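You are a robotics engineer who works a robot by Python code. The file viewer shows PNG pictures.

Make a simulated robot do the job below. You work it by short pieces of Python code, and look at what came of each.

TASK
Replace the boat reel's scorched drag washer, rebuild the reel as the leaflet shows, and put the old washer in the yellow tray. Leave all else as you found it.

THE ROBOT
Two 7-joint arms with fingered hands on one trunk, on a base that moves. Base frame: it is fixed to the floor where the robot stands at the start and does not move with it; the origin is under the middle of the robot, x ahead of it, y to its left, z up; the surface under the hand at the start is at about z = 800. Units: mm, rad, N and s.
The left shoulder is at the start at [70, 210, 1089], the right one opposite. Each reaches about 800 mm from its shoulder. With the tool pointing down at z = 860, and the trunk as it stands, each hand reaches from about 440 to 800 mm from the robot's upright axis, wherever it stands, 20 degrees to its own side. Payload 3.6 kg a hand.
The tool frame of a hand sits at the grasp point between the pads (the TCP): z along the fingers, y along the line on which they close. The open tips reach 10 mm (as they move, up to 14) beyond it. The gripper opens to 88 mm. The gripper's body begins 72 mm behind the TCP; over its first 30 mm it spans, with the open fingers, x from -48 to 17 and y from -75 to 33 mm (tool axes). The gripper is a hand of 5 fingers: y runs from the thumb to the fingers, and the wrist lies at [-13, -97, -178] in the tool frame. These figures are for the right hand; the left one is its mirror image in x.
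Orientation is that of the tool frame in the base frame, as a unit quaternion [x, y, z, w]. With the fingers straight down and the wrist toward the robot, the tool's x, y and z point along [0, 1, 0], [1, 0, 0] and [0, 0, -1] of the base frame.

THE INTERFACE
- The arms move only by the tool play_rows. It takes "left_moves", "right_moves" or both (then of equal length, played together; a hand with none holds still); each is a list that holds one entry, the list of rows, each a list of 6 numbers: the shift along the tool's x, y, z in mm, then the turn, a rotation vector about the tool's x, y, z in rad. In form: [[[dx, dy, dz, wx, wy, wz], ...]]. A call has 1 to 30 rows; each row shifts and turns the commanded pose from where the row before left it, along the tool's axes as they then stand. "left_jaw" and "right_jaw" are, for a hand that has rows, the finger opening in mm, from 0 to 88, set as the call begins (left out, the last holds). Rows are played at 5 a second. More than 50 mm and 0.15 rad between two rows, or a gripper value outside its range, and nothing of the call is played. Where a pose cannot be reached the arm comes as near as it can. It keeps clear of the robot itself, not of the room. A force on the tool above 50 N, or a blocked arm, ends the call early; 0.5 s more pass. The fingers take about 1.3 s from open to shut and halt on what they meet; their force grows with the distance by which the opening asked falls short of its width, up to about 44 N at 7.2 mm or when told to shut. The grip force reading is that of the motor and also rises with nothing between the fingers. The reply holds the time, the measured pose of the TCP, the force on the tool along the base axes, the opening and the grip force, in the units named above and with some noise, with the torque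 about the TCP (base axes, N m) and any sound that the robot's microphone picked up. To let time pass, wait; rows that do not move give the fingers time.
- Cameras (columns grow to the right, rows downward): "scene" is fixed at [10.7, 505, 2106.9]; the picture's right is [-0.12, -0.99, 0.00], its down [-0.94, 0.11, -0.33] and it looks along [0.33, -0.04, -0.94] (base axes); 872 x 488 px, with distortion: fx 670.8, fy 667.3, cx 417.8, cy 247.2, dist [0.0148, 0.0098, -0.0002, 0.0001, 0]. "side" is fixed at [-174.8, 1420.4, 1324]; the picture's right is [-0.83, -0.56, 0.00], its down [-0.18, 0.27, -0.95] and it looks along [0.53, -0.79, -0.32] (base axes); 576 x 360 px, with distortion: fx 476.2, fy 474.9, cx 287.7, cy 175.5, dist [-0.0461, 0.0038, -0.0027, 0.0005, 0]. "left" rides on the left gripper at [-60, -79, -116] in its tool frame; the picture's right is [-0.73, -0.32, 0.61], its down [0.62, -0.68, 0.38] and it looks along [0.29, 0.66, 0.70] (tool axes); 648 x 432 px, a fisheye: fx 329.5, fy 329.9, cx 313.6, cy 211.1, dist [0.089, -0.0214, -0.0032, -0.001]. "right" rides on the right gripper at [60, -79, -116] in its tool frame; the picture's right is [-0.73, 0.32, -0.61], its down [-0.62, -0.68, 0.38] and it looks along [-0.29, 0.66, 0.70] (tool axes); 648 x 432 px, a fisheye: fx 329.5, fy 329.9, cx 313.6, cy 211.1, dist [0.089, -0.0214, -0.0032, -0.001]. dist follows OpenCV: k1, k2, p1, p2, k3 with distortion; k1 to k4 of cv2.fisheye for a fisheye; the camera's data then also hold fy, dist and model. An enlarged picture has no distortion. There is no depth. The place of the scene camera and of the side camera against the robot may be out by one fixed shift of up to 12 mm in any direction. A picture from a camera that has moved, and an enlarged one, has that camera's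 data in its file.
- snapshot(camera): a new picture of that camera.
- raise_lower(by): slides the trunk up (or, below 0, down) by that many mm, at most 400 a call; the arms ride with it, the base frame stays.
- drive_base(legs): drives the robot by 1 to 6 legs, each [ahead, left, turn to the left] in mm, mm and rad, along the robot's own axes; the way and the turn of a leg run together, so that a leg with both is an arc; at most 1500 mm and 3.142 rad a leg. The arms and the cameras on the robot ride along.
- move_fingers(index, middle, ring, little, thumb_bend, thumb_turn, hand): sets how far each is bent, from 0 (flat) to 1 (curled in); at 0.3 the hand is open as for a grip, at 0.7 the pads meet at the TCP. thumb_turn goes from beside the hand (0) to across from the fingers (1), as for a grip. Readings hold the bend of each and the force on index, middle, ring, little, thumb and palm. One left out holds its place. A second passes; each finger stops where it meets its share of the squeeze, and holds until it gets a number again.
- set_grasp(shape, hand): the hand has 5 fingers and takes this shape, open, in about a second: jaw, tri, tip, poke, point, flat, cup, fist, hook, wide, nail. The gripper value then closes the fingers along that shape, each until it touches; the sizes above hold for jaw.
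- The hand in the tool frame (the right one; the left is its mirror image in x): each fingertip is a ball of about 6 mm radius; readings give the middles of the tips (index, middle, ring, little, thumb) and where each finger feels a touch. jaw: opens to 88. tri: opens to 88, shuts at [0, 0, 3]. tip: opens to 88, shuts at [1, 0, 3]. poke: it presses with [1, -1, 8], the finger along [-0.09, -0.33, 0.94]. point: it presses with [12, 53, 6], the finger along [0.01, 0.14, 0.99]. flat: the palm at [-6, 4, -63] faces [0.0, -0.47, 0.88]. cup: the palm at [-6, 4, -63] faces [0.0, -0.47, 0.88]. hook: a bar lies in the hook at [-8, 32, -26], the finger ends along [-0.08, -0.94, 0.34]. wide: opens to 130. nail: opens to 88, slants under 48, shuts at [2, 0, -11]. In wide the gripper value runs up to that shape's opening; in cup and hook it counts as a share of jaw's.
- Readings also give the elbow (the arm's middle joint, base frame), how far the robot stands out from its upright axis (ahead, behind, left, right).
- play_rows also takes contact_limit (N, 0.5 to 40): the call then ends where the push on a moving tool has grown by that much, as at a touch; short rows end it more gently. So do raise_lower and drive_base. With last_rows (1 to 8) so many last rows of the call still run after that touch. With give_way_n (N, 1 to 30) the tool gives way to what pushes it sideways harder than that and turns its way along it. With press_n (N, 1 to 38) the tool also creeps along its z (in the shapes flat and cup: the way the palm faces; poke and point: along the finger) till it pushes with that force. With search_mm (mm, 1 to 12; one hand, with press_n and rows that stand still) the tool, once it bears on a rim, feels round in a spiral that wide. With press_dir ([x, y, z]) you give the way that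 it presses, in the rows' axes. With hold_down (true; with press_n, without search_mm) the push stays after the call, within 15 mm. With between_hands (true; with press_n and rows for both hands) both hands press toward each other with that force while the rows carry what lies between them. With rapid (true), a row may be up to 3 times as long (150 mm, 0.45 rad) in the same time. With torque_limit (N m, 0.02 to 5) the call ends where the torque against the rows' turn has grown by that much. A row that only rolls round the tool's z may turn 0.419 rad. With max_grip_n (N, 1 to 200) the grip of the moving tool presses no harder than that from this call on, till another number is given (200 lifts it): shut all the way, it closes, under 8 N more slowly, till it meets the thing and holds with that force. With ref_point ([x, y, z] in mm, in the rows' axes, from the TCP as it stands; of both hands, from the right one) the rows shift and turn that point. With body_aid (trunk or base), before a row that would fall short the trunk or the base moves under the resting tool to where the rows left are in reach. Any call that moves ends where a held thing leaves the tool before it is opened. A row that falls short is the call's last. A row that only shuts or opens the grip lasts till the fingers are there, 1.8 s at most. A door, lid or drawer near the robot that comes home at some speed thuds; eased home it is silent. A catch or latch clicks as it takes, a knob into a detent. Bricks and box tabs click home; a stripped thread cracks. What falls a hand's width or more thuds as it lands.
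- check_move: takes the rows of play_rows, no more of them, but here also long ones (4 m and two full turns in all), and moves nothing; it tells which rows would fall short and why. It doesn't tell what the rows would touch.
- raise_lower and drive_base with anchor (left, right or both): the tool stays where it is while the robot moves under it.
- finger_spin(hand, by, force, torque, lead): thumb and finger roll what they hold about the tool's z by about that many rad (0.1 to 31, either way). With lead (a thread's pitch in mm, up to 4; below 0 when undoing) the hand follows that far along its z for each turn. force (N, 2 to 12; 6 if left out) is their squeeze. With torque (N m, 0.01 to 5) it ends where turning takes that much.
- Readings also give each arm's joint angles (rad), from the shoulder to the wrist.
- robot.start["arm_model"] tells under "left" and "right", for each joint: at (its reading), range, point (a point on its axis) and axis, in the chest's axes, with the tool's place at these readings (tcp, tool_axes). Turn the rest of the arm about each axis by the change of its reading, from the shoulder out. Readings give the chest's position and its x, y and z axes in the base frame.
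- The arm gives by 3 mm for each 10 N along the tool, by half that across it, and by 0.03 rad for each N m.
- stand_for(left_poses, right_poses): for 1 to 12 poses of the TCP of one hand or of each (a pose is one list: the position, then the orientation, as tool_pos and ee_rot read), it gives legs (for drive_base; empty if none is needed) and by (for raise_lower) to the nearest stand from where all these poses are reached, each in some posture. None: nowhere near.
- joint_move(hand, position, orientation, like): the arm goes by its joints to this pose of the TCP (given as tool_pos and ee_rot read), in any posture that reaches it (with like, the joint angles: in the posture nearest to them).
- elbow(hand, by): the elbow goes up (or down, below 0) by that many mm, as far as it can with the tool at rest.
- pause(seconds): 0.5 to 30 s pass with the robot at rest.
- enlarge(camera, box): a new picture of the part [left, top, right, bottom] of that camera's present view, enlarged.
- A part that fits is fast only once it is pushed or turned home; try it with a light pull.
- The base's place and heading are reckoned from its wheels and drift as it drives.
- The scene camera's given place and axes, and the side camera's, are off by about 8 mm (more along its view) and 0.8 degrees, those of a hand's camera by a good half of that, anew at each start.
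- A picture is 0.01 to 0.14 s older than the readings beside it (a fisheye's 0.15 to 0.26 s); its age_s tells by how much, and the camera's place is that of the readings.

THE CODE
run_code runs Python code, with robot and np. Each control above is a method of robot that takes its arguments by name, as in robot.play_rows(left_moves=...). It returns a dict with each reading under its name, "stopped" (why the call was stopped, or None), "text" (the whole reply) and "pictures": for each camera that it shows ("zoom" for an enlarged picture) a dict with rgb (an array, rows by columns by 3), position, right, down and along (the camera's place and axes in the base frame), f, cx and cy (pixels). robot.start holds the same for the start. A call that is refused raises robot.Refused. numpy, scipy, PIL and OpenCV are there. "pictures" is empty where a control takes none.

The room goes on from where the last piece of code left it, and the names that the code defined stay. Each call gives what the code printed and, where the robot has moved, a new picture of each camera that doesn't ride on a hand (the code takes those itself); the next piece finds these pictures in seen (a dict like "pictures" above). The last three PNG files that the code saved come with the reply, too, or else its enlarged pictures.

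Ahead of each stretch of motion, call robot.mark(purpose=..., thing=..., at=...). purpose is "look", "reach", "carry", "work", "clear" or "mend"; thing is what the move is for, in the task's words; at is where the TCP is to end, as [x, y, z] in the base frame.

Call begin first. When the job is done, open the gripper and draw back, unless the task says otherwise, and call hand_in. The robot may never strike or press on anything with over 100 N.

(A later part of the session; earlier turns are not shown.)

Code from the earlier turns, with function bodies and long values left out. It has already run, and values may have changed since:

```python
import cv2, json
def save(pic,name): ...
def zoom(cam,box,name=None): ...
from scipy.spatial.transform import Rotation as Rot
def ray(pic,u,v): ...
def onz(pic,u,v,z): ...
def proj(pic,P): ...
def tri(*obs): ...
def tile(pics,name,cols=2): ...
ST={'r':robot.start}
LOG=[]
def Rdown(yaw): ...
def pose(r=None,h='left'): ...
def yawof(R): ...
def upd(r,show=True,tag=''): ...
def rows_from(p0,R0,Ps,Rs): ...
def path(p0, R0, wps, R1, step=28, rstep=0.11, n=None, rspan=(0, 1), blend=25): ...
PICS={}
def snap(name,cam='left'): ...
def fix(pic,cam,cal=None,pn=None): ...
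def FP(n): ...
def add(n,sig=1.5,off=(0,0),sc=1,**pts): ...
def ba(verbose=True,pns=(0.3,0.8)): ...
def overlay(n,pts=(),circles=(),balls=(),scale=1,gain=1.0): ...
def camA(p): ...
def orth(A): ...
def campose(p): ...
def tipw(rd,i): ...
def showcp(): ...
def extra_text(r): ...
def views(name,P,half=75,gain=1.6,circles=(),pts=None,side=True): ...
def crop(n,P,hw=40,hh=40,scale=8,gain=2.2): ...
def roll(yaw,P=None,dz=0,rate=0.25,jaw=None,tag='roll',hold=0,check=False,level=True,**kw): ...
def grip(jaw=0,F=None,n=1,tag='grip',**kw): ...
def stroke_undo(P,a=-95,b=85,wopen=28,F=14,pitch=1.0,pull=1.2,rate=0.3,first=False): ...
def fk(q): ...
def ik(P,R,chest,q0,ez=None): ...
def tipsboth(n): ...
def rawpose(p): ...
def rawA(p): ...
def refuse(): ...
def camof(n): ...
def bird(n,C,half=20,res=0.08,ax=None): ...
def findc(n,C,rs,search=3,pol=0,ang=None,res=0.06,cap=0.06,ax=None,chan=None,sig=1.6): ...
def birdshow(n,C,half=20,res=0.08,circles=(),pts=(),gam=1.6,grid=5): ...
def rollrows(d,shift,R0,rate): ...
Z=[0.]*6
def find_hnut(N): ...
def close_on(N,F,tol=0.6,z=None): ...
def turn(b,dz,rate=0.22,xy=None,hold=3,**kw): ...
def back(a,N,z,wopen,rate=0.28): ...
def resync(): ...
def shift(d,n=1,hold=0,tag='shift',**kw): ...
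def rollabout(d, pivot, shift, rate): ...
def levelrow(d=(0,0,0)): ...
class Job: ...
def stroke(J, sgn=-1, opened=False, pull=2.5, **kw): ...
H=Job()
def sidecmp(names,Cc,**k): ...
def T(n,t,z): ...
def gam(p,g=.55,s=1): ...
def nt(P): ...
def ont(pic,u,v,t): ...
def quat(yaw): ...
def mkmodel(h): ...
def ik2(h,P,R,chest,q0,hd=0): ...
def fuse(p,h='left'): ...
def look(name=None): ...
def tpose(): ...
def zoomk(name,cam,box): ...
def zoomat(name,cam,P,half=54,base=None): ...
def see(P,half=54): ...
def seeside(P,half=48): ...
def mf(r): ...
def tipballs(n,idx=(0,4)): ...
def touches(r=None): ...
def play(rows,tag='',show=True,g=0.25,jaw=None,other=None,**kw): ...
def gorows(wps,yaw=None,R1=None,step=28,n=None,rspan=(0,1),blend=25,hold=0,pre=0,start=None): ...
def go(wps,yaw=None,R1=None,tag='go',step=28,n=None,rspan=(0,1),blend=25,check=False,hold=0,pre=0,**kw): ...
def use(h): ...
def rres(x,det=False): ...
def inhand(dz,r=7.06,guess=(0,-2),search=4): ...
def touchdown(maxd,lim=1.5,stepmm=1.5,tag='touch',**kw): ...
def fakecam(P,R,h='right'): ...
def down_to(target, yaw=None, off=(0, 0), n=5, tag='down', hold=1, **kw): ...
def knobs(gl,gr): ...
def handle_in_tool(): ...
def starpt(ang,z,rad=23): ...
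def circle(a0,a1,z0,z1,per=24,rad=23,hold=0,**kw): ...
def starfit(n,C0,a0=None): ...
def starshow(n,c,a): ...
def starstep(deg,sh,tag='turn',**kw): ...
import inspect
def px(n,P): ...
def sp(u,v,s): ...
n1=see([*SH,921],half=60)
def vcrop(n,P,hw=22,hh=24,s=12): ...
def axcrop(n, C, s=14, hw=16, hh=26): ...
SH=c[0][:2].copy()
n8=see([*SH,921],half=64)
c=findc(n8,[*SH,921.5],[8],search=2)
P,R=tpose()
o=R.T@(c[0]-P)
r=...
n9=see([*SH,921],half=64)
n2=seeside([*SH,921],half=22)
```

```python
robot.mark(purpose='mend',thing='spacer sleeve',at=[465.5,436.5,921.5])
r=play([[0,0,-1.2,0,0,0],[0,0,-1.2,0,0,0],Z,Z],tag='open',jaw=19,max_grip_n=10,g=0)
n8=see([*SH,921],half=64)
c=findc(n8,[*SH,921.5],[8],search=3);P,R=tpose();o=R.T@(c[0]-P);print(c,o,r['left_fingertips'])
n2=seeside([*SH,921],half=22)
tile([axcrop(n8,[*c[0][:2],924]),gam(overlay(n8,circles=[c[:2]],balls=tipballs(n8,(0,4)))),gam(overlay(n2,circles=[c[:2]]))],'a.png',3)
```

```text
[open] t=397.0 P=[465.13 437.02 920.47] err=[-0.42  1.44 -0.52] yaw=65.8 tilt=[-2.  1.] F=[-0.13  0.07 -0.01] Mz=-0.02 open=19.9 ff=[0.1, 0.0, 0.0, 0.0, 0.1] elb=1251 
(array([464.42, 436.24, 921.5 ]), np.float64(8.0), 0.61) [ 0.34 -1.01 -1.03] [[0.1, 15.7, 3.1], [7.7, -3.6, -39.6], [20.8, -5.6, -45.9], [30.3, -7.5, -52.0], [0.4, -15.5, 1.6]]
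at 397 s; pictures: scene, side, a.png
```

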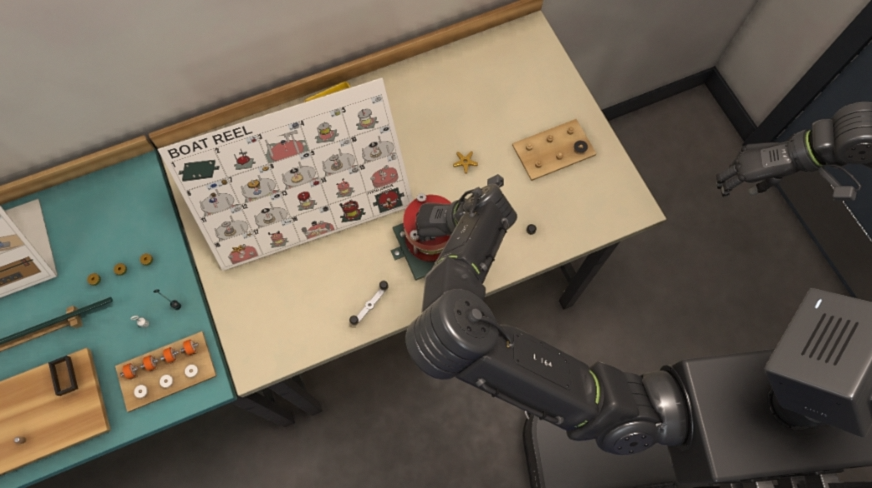

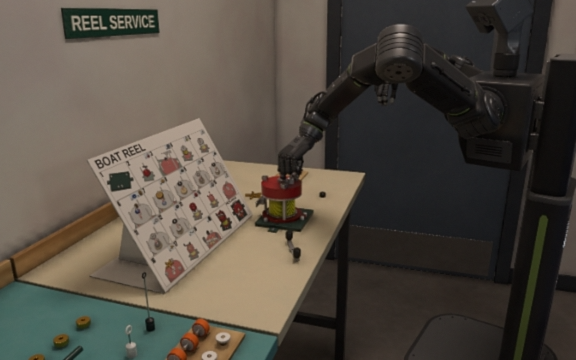

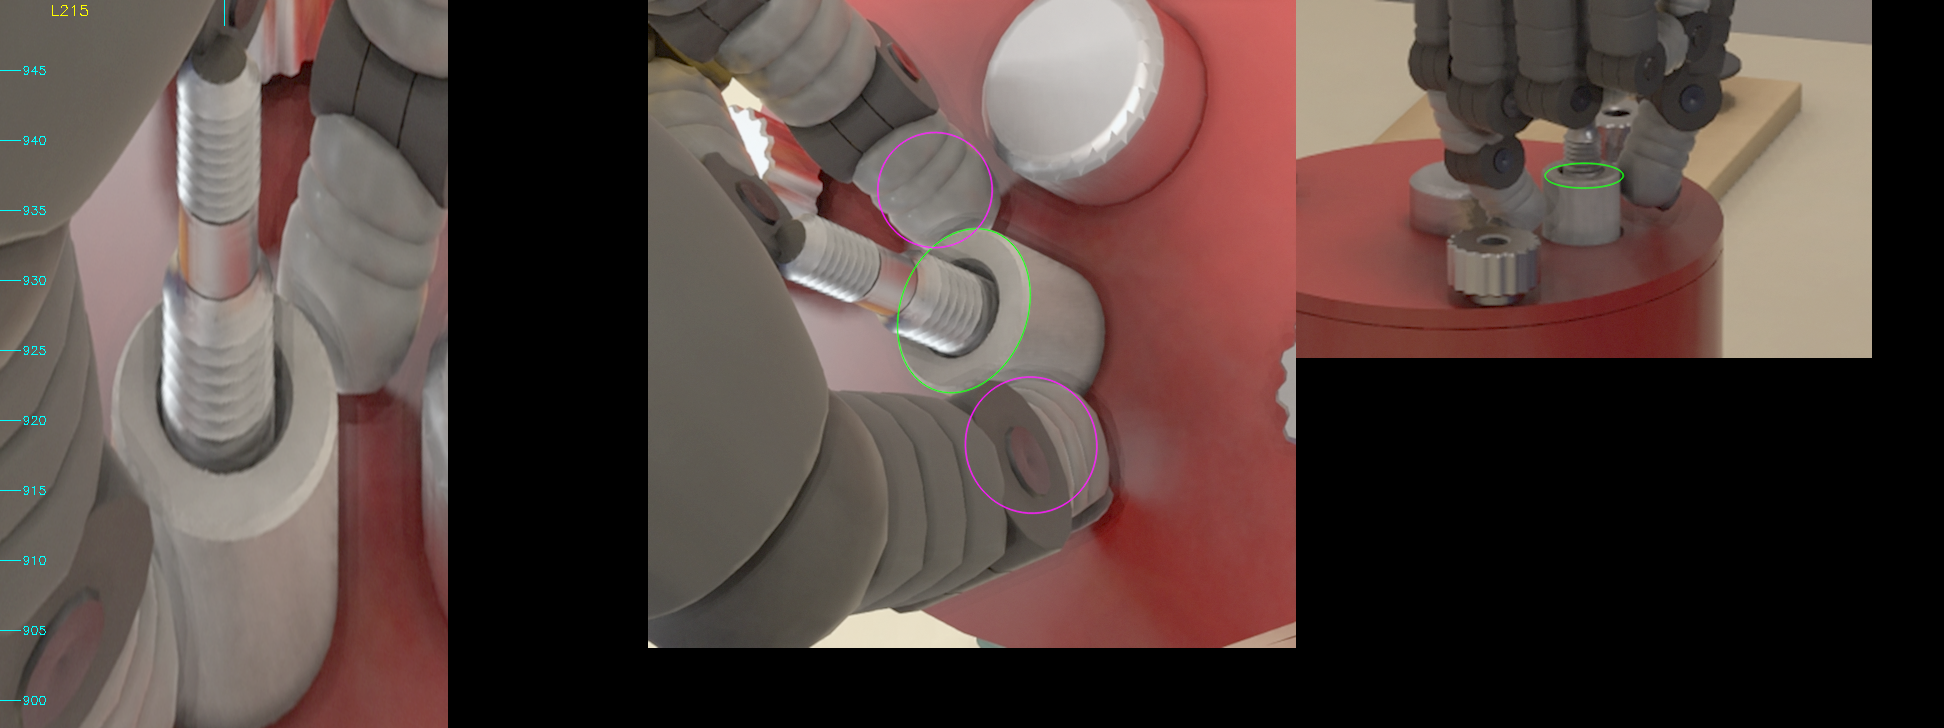

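```python
r=play([[0.3,-0.8,-0.8,0,0,0],Z,Z,Z],tag='close12',jaw=12,max_grip_n=10,g=0);print(touches(r),r['left_fingertips'],r['left_grip_force'],r['left_bend'])
n9=see([*SH,921],half=64);n2=seeside([*SH,921],half=18)
tile([axcrop(n9,[*c[0][:2],924]),gam(overlay(n9,circles=[c[:2]],balls=tipballs(n9,(0,4)))),gam(overlay(n2,circles=[c[:2]]))],'a.png',3)
```

```text
[close12] t=398.3 P=[465.06 436.41 922.82] err=[0.11 1.44 1.03] yaw=65.8 tilt=[-1.  1.] F=[0.14 0.15 2.76] Mz=0.0 open=11.2 ff=[0.0, 0.0, 0.0, 0.1, 0.0] elb=1249 
[None, None, None, None, None] [[-0.8, 9.2, 2.4], [7.4, -0.8, -43.3], [20.2, -5.7, -52.8], [31.1, -5.6, -56.8], [-0.6, -13.1, 2.6]] 2.9 [0.68, 0.95, 0.99, 1.0, 0.64, 1.0]
at 398 s; pictures: scene, side, a.png
```

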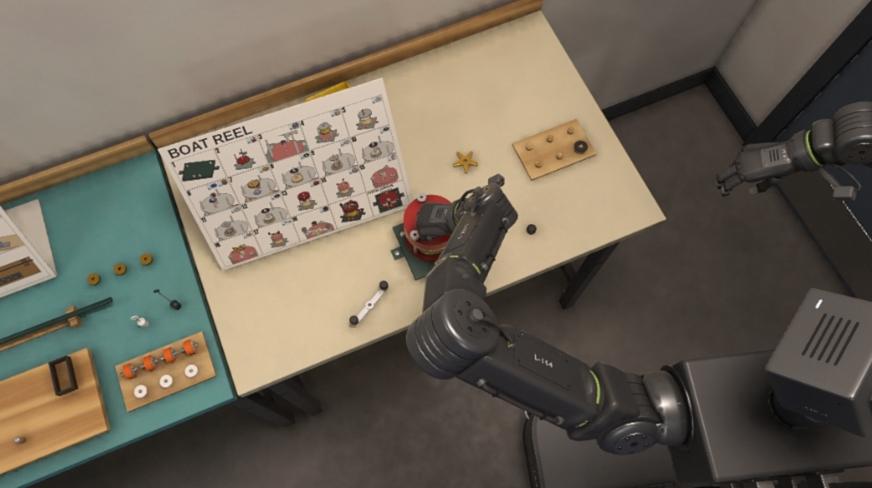

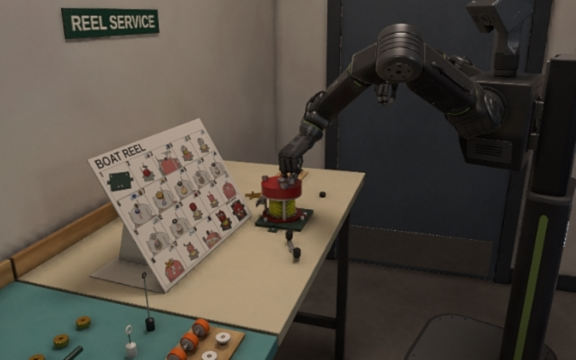

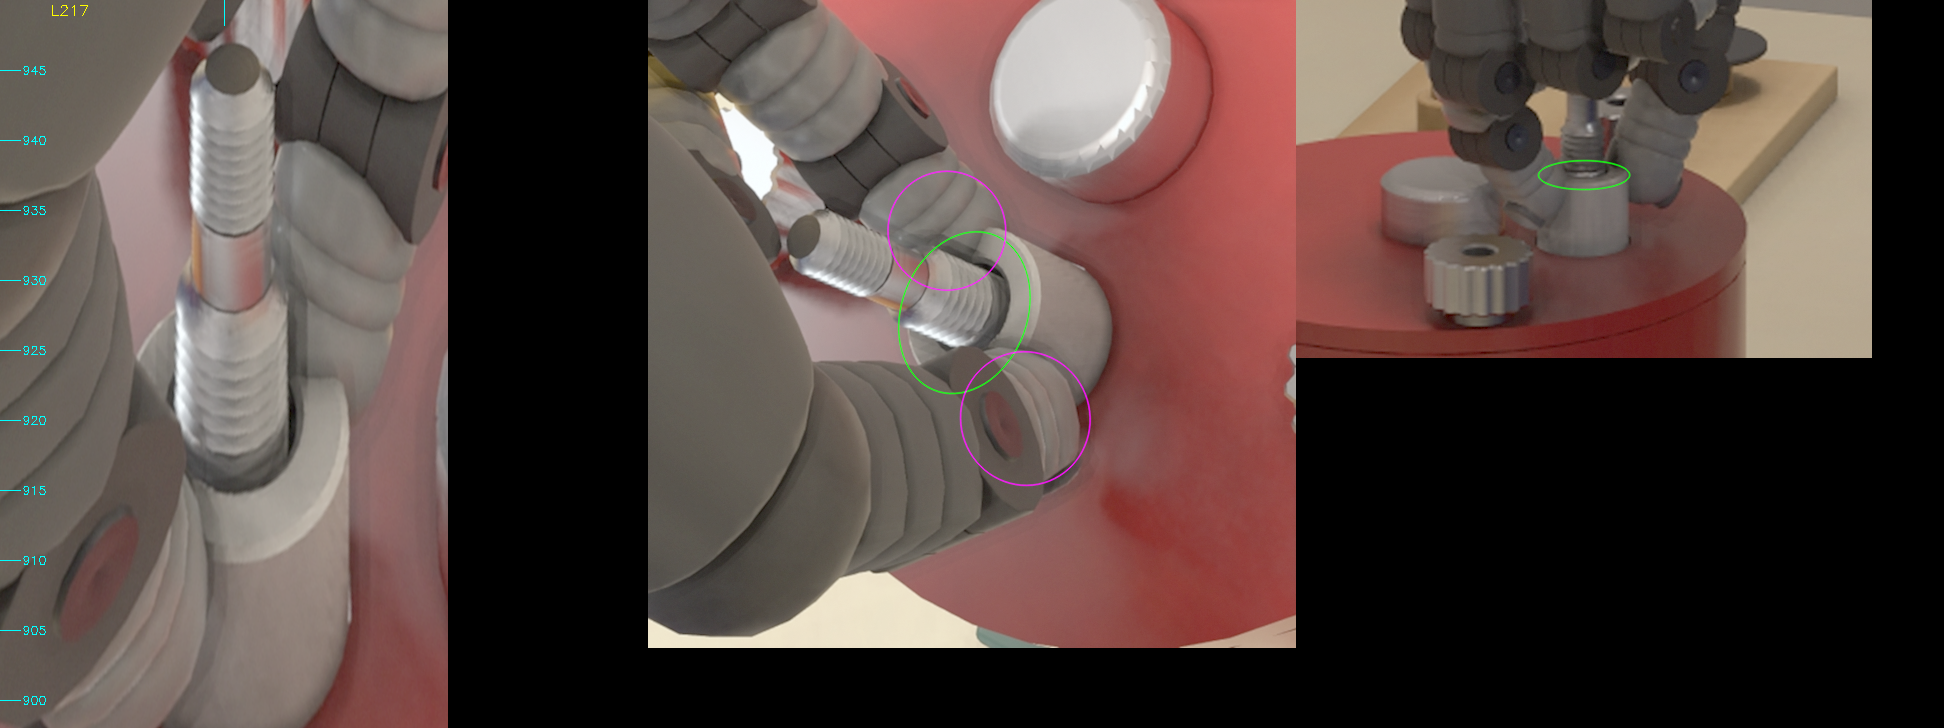

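```python
ks=[k for k in PICS if k[0]=='D'][-6:];print([(k,PICS[k]['reading']['time_s']) for k in ks], r['left_finger forces'])
nn=seeside([*SH,921],half=22)
tile([vcrop(k,[464.5,436.3,921],hw=24,hh=22,s=13) for k in ['D211','D214','D216',nn]],'a.png',2)
for k,(tag,d) in enumerate(LOG[-22:]):
    print(tag,d.get('time_s'),d.get('left_contact_force'),d.get('left_mean force'),d.get('left_moment'),d.get('left_finger forces'),d.get('left_grip_force'),d.get('left_opening'))
```

```text
[('D205', 381.6), ('D209', 387.4), ('D211', 393.6), ('D214', 395.9), ('D216', 397.0), ('D218', 398.3)] [0.0, 0.0, 0.0, 0.1, 0.0, 0.0]
close 369.0 [0.6, -1.1, 2.3] [0.54, -0.24, 1.59] [-0.04, 0.03, 0.06] [0.0, 0.0, 0.1, 0.0, 0.1, 0.0] 6.1 1.5
lift 370.1 [2.1, -1.9, 2.1] [2.33, -1.81, 1.5] [0.03, 0.02, 0.0] [2.1, 0.1, 0.1, 0.1, 5.6, 0.0] 6.2 0.6
open 371.3 [-0.2, -0.5, 1.0] [0.82, -0.51, 0.7] [0.0, -0.04, -0.01] [0.0, 0.0, 0.1, 0.1, 0.0, 0.0] 0.1 21.8
down 372.4 [1.0, -0.1, 0.3] [0.42, -0.37, 0.54] [0.0, 0.01, -0.02] [0.0, 0.9, 0.1, 0.0, 0.0, 0.2] 0.0 21.8
close 373.9 [-2.3, -1.8, 3.4] [-0.63, 0.03, 1.28] [-0.02, -0.02, 0.03] [0.0, 0.0, 0.0, 0.0, 0.1, 0.0] 5.0 0.0
lift 375.4 [-2.7, -0.6, -0.2] [-2.9, -1.15, 0.38] [0.02, 0.0, -0.04] [5.3, 3.0, 0.0, 0.0, 6.4, 0.1] 5.7 0.0
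open 377.0 [0.1, -0.1, -0.3] [-1.09, -0.44, 0.02] [-0.02, -0.03, 0.0] [0.0, 0.1, 0.0, 0.0, 0.0, 0.0] 0.0 22.4
down 378.0 [1.1, -0.4, 1.5] None [0.07, 0.02, 0.0] [0.0, 2.0, 0.1, 0.0, 0.1, 0.1] 0.0 21.2
close 379.9 [-0.4, -0.3, 1.9] [-0.24, -0.57, 1.28] [0.05, -0.03, 0.04] [0.2, 0.0, 0.0, 0.0, 0.3, 0.1] 1.6 6.8
lift 381.6 [-0.2, -0.1, 0.4] [-0.14, -0.48, -0.34] [0.0, 0.01, 0.01] [0.1, 0.1, 0.0, 0.0, 0.0, 0.0] 0.1 8.6
down 383.6 [-0.1, -0.6, -0.5] [0.02, -0.08, 0.85] [0.01, 0.02, 0.01] [0.0, 0.4, 0.0, 0.0, 0.1, 0.0] 0.0 16.3
close 385.5 [-5.1, -2.6, 3.6] [-3.27, -0.74, 2.69] [0.07, -0.01, -0.03] [0.1, 0.0, 0.0, 0.1, 0.0, 0.0] 5.2 0.2
close2 386.3 [-6.5, -2.8, 4.2] [-7.31, -2.58, 4.63] [0.01, -0.04, 0.01] [0.1, 0.1, 0.0, 0.0, 0.0, 0.1] 4.9 0.2
open 387.4 [-0.6, 0.7, -0.6] [-0.64, -0.06, -0.29] [-0.01, -0.04, -0.01] [0.1, 0.1, 0.0, 0.1, 0.0, 0.0] 0.0 20.2
up 388.8 [0.1, 0.3, 0.5] None [0.0, 0.0, 0.03] [0.0, 0.1, 0.0, 0.0, 0.0, 0.1] 0.1 20.5
 389.7 [0.0, 0.3, 0.7] None [-0.05, -0.02, -0.02] [0.0, 0.1, 0.0, 0.1, 0.0, 0.1] 0.0 79.3
narrow 391.9 [0.2, 0.2, 0.8] [-0.12, 0.15, 0.1] [0.01, 0.0, 0.0] [0.0, 0.1, 0.0, 0.0, 0.1, 0.0] 0.0 20.0
down 393.6 [-1.4, -0.3, 2.4] [-0.66, 0.26, 0.67] [0.07, -0.03, 0.02] [0.0, 0.1, 0.0, 0.1, 0.0, 0.0] 0.2 20.0
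centre 394.4 [-1.3, 0.6, 3.7] [-0.44, 0.67, 3.47] [0.03, 0.02, 0.01] [3.3, 0.1, 0.1, 0.0, 1.2, 0.0] 0.0 20.0
close 395.9 [-6.5, 3.1, 5.9] [-3.0, 1.27, 6.15] [0.0, 0.0, -0.01] [0.0, 0.0, 0.0, 0.0, 0.0, 0.1] 5.8 0.1
open 397.0 [-0.9, -0.1, 0.5] [-0.13, 0.07, -0.01] [0.0, -0.02, -0.02] [0.1, 0.0, 0.0, 0.0, 0.1, 0.0] 0.0 19.9
close12 398.3 [-0.4, -0.5, 6.0] [0.14, 0.15, 2.76] [-0.01, 0.03, 0.0] [0.0, 0.0, 0.0, 0.1, 0.0, 0.0] 2.9 11.2
at 398 s; pictures: a.png
```

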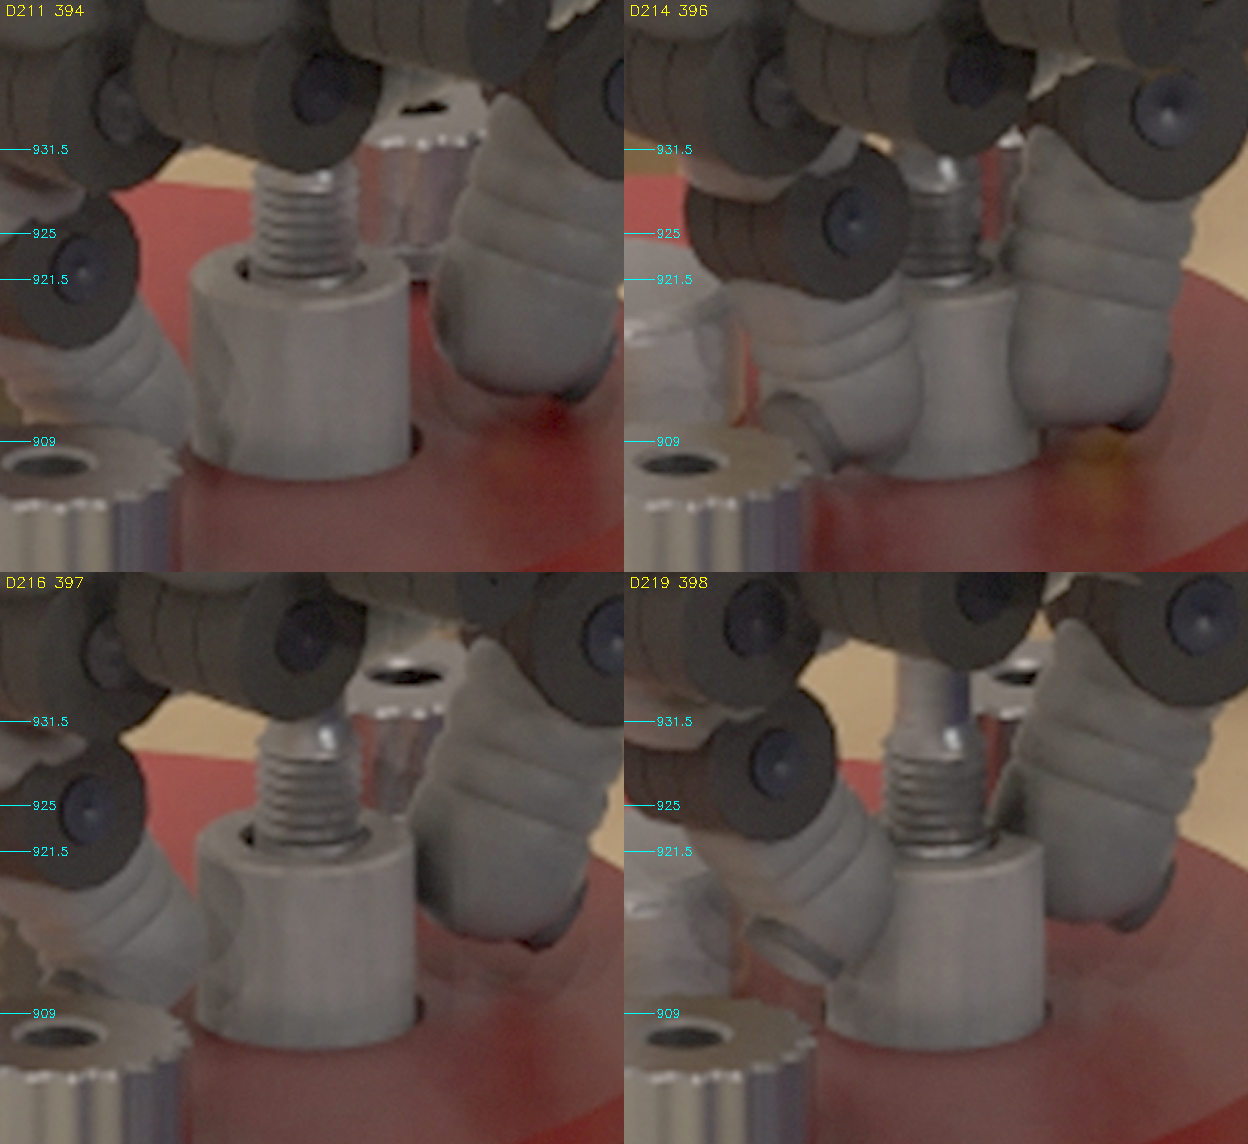

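```python
robot.mark(purpose='work',thing='spacer sleeve',at=[465.,436.4,975.])
c_,Q=ST['cmd']
r=play([[*map(float,Q.T@np.array([0,0,d])),0,0,0] for d in (2,2,2)]+[Z]*2,tag='lift',g=0)
print(touches(r),r['left_fingertips'],r['left_grip_force'],r['left_contact_force'])
n9=see([*SH,925],half=64);n2=seeside([*SH,925],half=22)
tile([axcrop(n9,[*c[0][:2],924]),gam(overlay(n9,balls=tipballs(n9,(0,4)))),vcrop(n2,[464.5,436.3,925],hw=24,hh=22,s=13)],'a.png',3)
```

```text
[lift] t=400.0 P=[465.24 435.21 928.96] err=[0.29 0.24 1.17] yaw=65.8 tilt=[-0.  1.] F=[-0.02  1.07  5.87] Mz=0.01 open=9.5 ff=[0.2, 0.0, 0.0, 0.0, 0.1] elb=1253 
[None, None, None, None, None] [[-1.9, 8.5, 3.4], [7.4, -2.9, -42.5], [19.9, -5.9, -47.7], [30.8, -7.0, -53.5], [0.1, -11.1, 2.2]] 1.0 [-0.5, 0.4, 4.7]
at 400 s; pictures: scene, side, a.png
```

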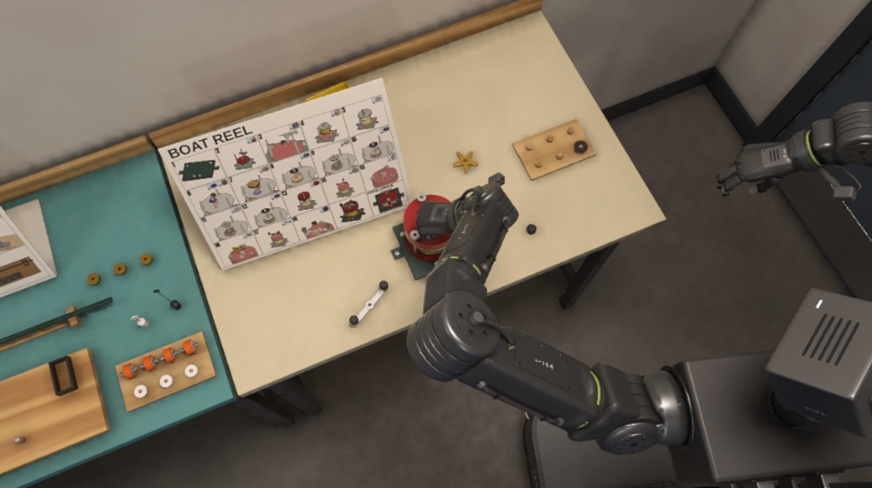

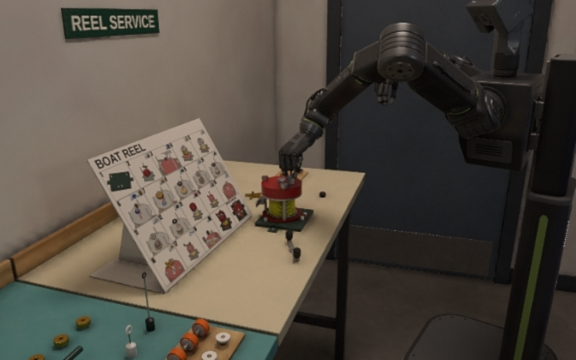

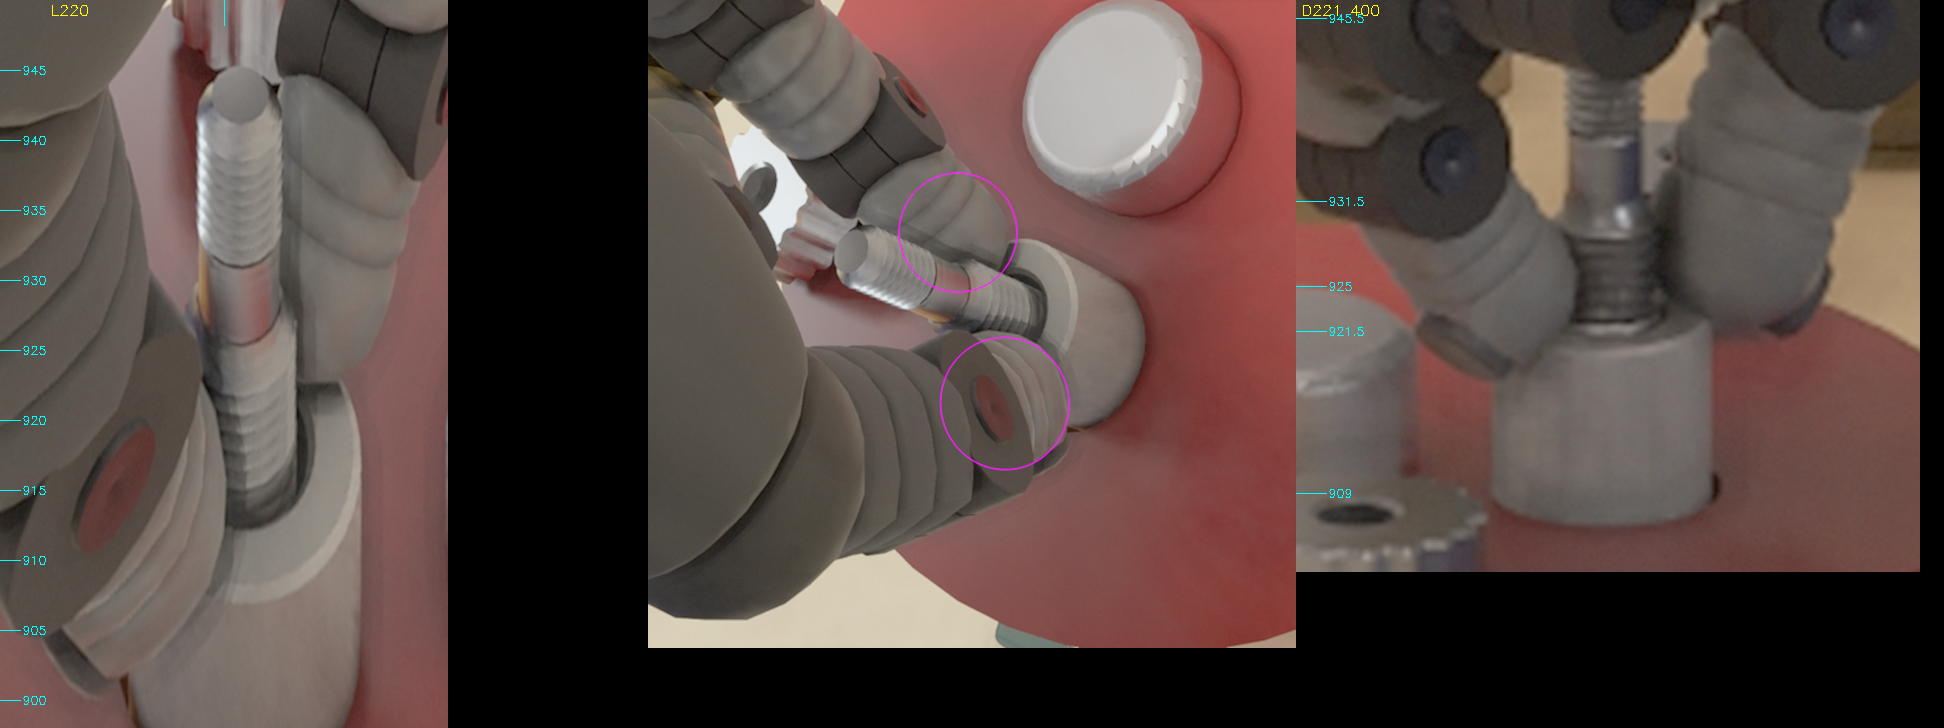

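```python
ims=[]
for s in (0.5,0.53,0.57):
    r=upd(robot.pause(seconds=s),show=False)
    print(r['time_s'],r['left_contact_force'],r.get('left_mean force'),r['left_finger forces'],r['left_grip_force'],r['left_opening'],r['left_tool_pos'],r['left_fingertips'][0],r['left_fingertips'][4],r.get('left_touch'),extra_text(r))
    n2=seeside([*SH,925],half=22);ims.append(vcrop(n2,[464.5,436.3,925],hw=24,hh=22,s=13))
tile(ims,'a.png',3)
```

```text
400.5 [-1.3, -0.3, 4.9] [-0.34, 0.35, 3.75] [0.0, 0.0, 0.0, 0.0, 0.1, 0.1] 1.5 12.1 [465.9, 436.2, 927.0] [-1.7, 11.3, 2.5] [-0.1, -10.9, 1.9] None []
401.5 [-1.1, 0.2, 4.9] [-1.77, 0.48, 4.7] [0.1, 0.0, 0.0, 0.0, 0.0, 0.0] 0.7 9.6 [464.6, 435.6, 927.8] [-0.8, 9.6, 2.9] [0.2, -11.8, 2.4] None []
402.1 [-1.4, 0.5, 1.7] [-1.19, 0.06, 2.75] [0.0, 0.1, 0.1, 0.0, 0.0, 0.0] 1.1 10.7 [464.5, 435.4, 926.7] [-0.8, 9.6, 2.9] [-0.2, -12.7, 1.8] None []
at 402 s; pictures: scene, side, a.png
```

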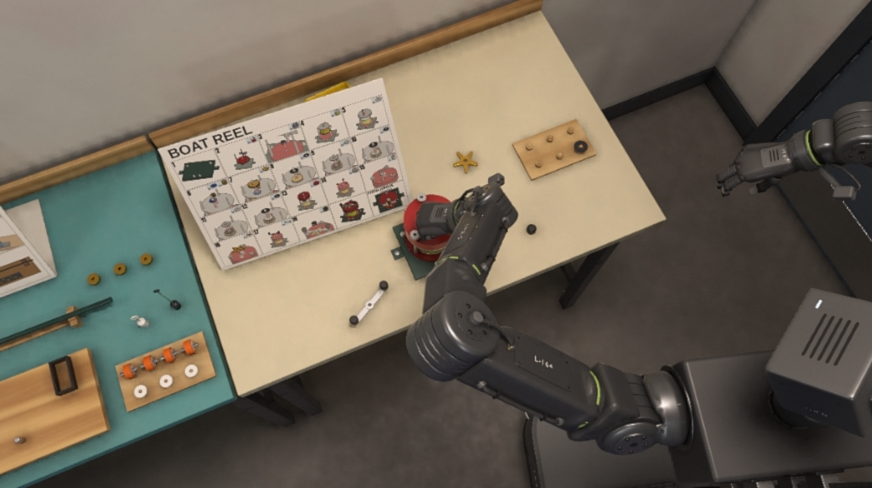

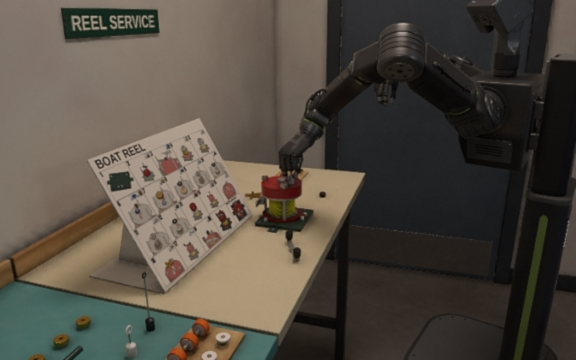

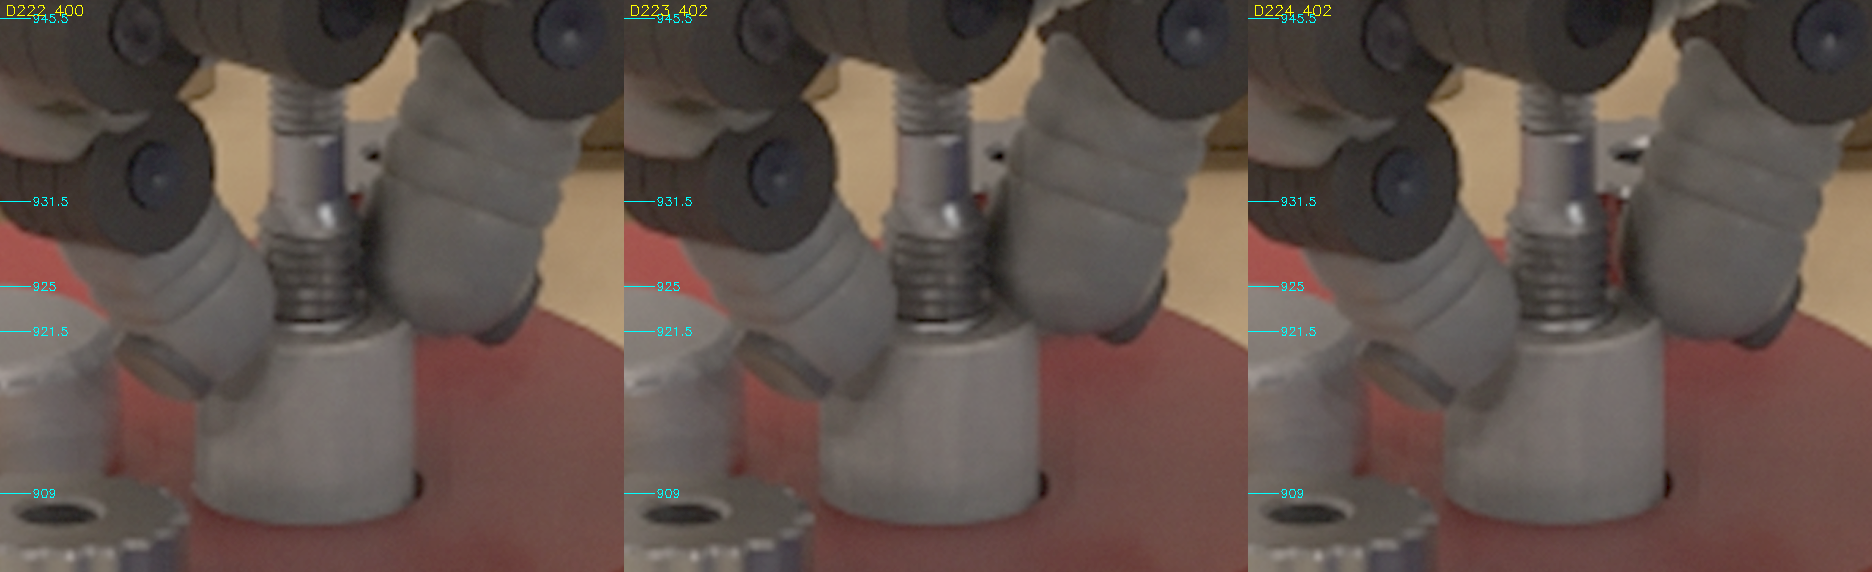

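```python
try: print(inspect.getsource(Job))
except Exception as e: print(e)
print({k:v for k,v in H.__dict__.items()})
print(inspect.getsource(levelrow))
robot.mark(purpose='clear',thing='spacer sleeve',at=[464.,437.,952.])
resync()
r=go([[465,436.3,940],[463.5,442,955]],yaw=60,n=4,jaw=24,max_grip_n=20,tag='up',hold=0)
r=upd(robot.set_grasp(shape='tri',hand='left'),show=False);resync()
NL=np.array([458.5,479,920.9])
robot.mark(purpose='reach',thing='left thumb nut',at=[458.5,479.,920.6])
wps=[[460,465,956],[*NL[:2],945]]
print(go(wps,yaw=-45,n=14,check=True))
r=go(wps,yaw=-45,n=14,jaw=28,hold=2,tag='toNutL')
n1=see(NL,half=64);n2=seeside(NL,half=30)
tile([gam(FP(n1)['rgb']),gam(FP(n2)['rgb'])],'a.png',2)
```

```text
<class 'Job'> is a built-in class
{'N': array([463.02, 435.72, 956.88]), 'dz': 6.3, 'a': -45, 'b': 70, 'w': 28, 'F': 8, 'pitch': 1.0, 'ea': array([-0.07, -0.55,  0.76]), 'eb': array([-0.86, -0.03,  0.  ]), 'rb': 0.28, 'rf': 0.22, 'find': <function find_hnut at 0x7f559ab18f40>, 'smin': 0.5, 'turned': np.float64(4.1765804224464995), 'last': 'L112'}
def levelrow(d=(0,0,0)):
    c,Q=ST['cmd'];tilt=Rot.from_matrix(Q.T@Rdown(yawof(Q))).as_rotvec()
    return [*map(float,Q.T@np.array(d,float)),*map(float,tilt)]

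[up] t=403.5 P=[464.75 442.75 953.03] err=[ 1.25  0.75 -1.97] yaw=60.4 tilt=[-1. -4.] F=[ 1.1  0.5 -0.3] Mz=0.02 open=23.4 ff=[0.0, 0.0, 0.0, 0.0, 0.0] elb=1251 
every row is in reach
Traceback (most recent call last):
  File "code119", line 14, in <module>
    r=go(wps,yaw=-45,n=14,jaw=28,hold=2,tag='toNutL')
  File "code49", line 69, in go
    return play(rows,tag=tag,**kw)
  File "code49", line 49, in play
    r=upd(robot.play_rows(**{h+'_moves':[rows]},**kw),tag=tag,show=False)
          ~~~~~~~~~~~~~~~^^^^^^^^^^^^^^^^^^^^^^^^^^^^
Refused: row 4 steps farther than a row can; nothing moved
at 404 s; pictures: scene, side
```

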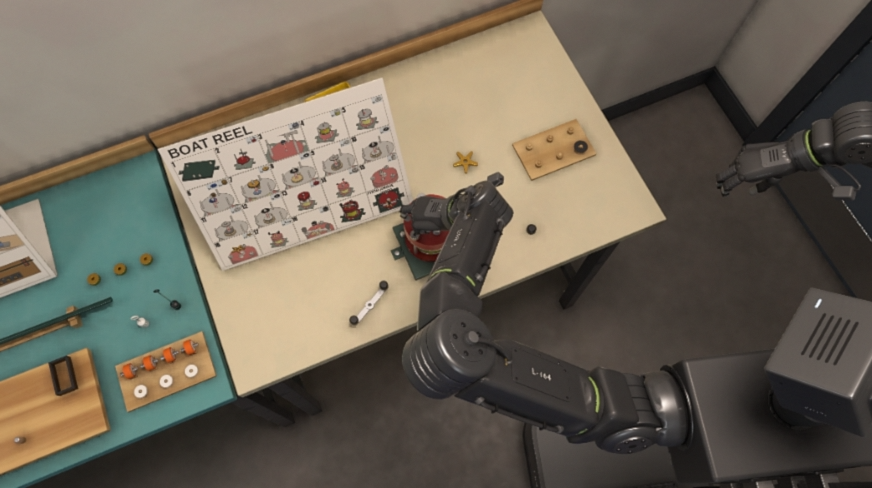

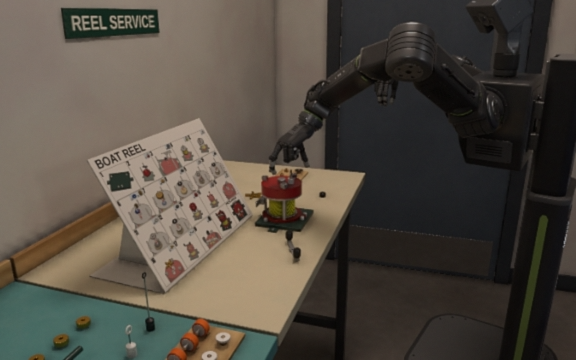

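```python
wps=[[460,465,956],[*NL[:2],942]]
r=go(wps,yaw=-45,n=17,jaw=28,hold=2,tag='toNutL')
n1=see(NL,half=64);n2=seeside(NL,half=30)
c=findc(n1,NL,np.arange(2.6,3.6,.2),search=4);print(c)
tile([gam(overlay(n1,circles=[c[:2],(c[0],9)])),gam(overlay(n2,circles=[c[:2],(c[0],9)]))],'a.png',2)
```

```text
[toNutL] t=408.4 P=[458.86 478.47 942.86] err=[ 0.36 -0.53  0.86] yaw=-45.0 tilt=[ 3. -2.] F=[ 0.25 -0.26 -0.13] Mz=-0.02 open=29.3 ff=[0.0, 0.0, 0.0, 0.0, 0.0] elb=1072 
(array([458.98, 477.03, 920.9 ]), np.float64(3.4), 0.78)
at 408 s; pictures: scene, side, a.png
```

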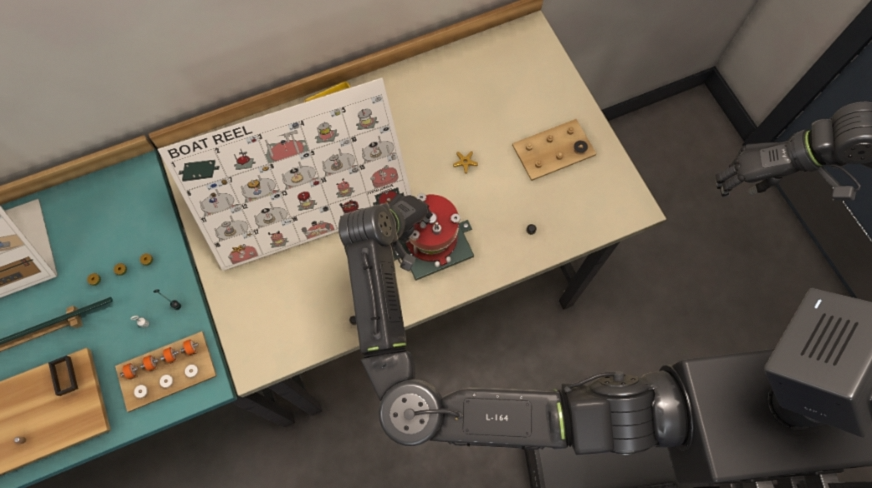

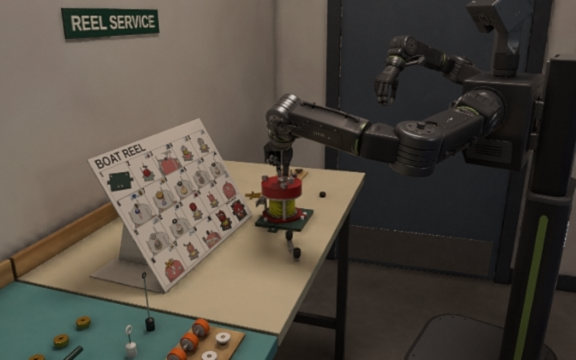

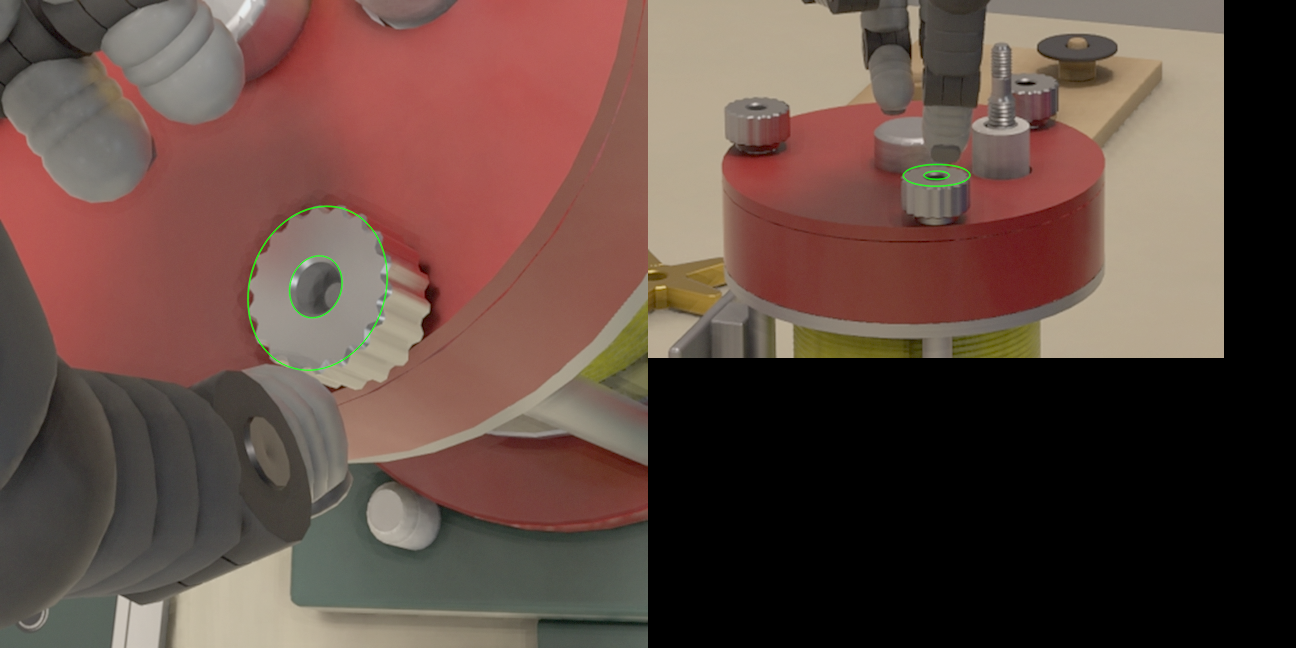

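```python
from scipy.ndimage import map_coordinates as mc
def findm(n,C,rings,search=3,res=0.07,cap=0.05,sig=1.6):
    # rings: (radius, weight, dz); all share one vertical axis
    s=int(search/res);g=np.arange(-s,s+1,2.);a=np.radians(np.arange(0,360,4));ci,cj=-np.cos(a),-np.sin(a);G={}
    half=max(x[0] for x in rings)+search+1
    for dz in set(x[2] for x in rings):
        im=bird(n,np.array(C)+[0,0,dz],half,res,None);L=cv2.GaussianBlur(np.log(np.clip(im,0,255)+12),(0,0),sig);G[dz]=np.gradient(L,axis=(0,1));m=im.shape[0]//2
    def score(di,dj):
        t=0
        for r,w,dz in rings:
            gy,gx=G[dz];I=m+di[:,None]+ci[None]*r/res;J=m+dj[:,None]+cj[None]*r/res
            d=np.stack([mc(gy[...,k],[I,J],order=1)*ci+mc(gx[...,k],[I,J],order=1)*cj for k in range(3)],-1)
            t=t+w*np.tanh(np.sqrt((d**2).mean(-1))/cap).mean(1)
        return t/sum(x[1] for x in rings)
    DI,DJ=[x.ravel() for x in np.meshgrid(g,g,indexing='ij')];k=score(DI,DJ).argmax()
    g=np.arange(-2,2.1,.5);DI,DJ=[x.ravel() for x in np.meshgrid(g+DI[k],g+DJ[k],indexing='ij')];sc=score(DI,DJ);k=sc.argmax()
    return np.array(C,float)-np.array([DI[k]*res,DJ[k]*res,0]),round(float(sc[k]),2)
NR=[(3.42,1,0),(8.85,.8,0)]
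def find_tnut(N,search=3):
    n=see(N,half=56);c,s=findm(n,N,NR,search=search);return c,s,n
print(findm(n1,NL,NR,4))
class JB: pass
def newjob(N,a,b,**k):
    J=JB();J.N=np.array(N,float);J.a=a;J.b=b;J.dz=0.0;J.w=25;J.F=8;J.pitch=1.0;J.ea=np.zeros(3);J.eb=np.zeros(3);J.rb=0.3;J.rf=0.24;J.find=find_tnut;J.smin=.4;J.turned=0.;J.o=np.array([.4,-1.2,0]);J.log=[];J.__dict__.update(k);return J
def back(J,y0):
    c,Q=ST['cmd'];R1=Rdown(np.radians(y0));tgt=J.N-[0,0,J.dz]-R1@J.o+J.ea
    pv=c+Q@J.o;d=np.radians(y0)-yawof(Q);end=pv+Rot.from_rotvec([0,0,d]).apply(c-pv)
    return play([levelrow([0,0,tgt[2]-c[2]])]+rollabout(d,pv,(tgt-end)*[1,1,0],J.rb)+[Z]*2,tag='back',jaw=J.w,max_grip_n=20,show=False,g=0.15)
def grip(J,F=None):
    N,s,n=J.find(J.N);P,R=tpose();off=N-[0,0,J.dz]-P-R@J.o;ot=R.T@off;J.last=n
    if s<J.smin or np.linalg.norm(ot[:2])>3.5: print('  lost',N,s,ot);return None
    J.N[:2]=N[:2];c,Q=ST['cmd']
    J.ea=0.5*J.ea+0.5*(c+off-(J.N-[0,0,J.dz]-R@J.o));rows=[Z]
    if abs(ot[0])>0.9 or abs(ot[1])>1.2 or abs(ot[2])>1.2: rows=[levelrow(off*0.85),Z];off=off*0.15
    F=F or J.F;r=play(rows+[Z],tag='close',jaw=0,max_grip_n=F,show=False,g=0);ff=r['left_finger forces']
    if min(ff[0]+ff[1],ff[4])<0.4*F: r=play([Z,Z],tag='close2',show=False,g=0);ff=r['left_finger forces']
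    print(f"  nut {np.round(N,1)} s={s} off={np.round(ot,1)} | open {r['left_opening']} ff {ff[0],ff[1],ff[4]} F {r['left_contact_force']}")
    if min(ff[0]+ff[1],ff[4])<0.25*F: print('  nogrip');return None
    return off
def turn(J,off,y1,pull=2.,rate=None,hold=3,**kw):
    c,Q=ST['cmd'];y0=yawof(tpose()[1]);d=np.radians(y1)-yawof(Q);rise=J.pitch*d/2/np.pi
    rows=rollabout(d,c+off+Q@J.o,np.array([0,0,rise])+J.eb,rate or J.rf)
    if pull: rows[-1][2]-=pull/2;rows[-2][2]-=pull/2
    r=play(rows+[Z]*hold,tag='turn',g=0,show=False,**kw);F=mf(r);done=yawof(tpose()[1])-y0;ff=r['left_finger forces']
    J.N[2]+=J.pitch*done/2/np.pi;J.turned+=done/2/np.pi
    print(f"   t={r['time_s']} turned {J.turned:.2f} F={F} Mz={r['left_moment'][2]} open {r['left_opening']} ff {ff[0],ff[1],ff[4]} err {np.round(LOG[-1][1]['err'],1)} elb {r['left_elbow'][2]:.0f}")
    return r
J=newjob([459,477,920.9],-45,70)
r=down_to([459,477,921.0],yaw=-45,off=J.o[:2],n=4,hold=2,jaw=25)
N,s,n=J.find(J.N);P,R=tpose();print(N,s,R.T@(N-P))
n2=seeside(NL,half=24)
tile([gam(overlay(n,circles=[(N,3.4),(N,9)])),gam(overlay(n2,circles=[(N,3.4),(N,9)]))],'a.png',2)
```

```text
(array([458.99, 477.07, 920.9 ]), 0.74)
[down] t=410.4 P=[458.47 475.   921.46] err=[-0.9  -1.15  0.91] yaw=-44.9 tilt=[ 3. -2.] F=[ 0.02  0.1  -0.17] Mz=-0.01 open=23.5 ff=[0.1, 0.0, 0.0, 0.0, 0.1] elb=1072 
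[457.77 476.23 920.9 ] 0.65 [ 0.38 -1.36  0.56]
at 410 s; pictures: scene, side, a.png
```

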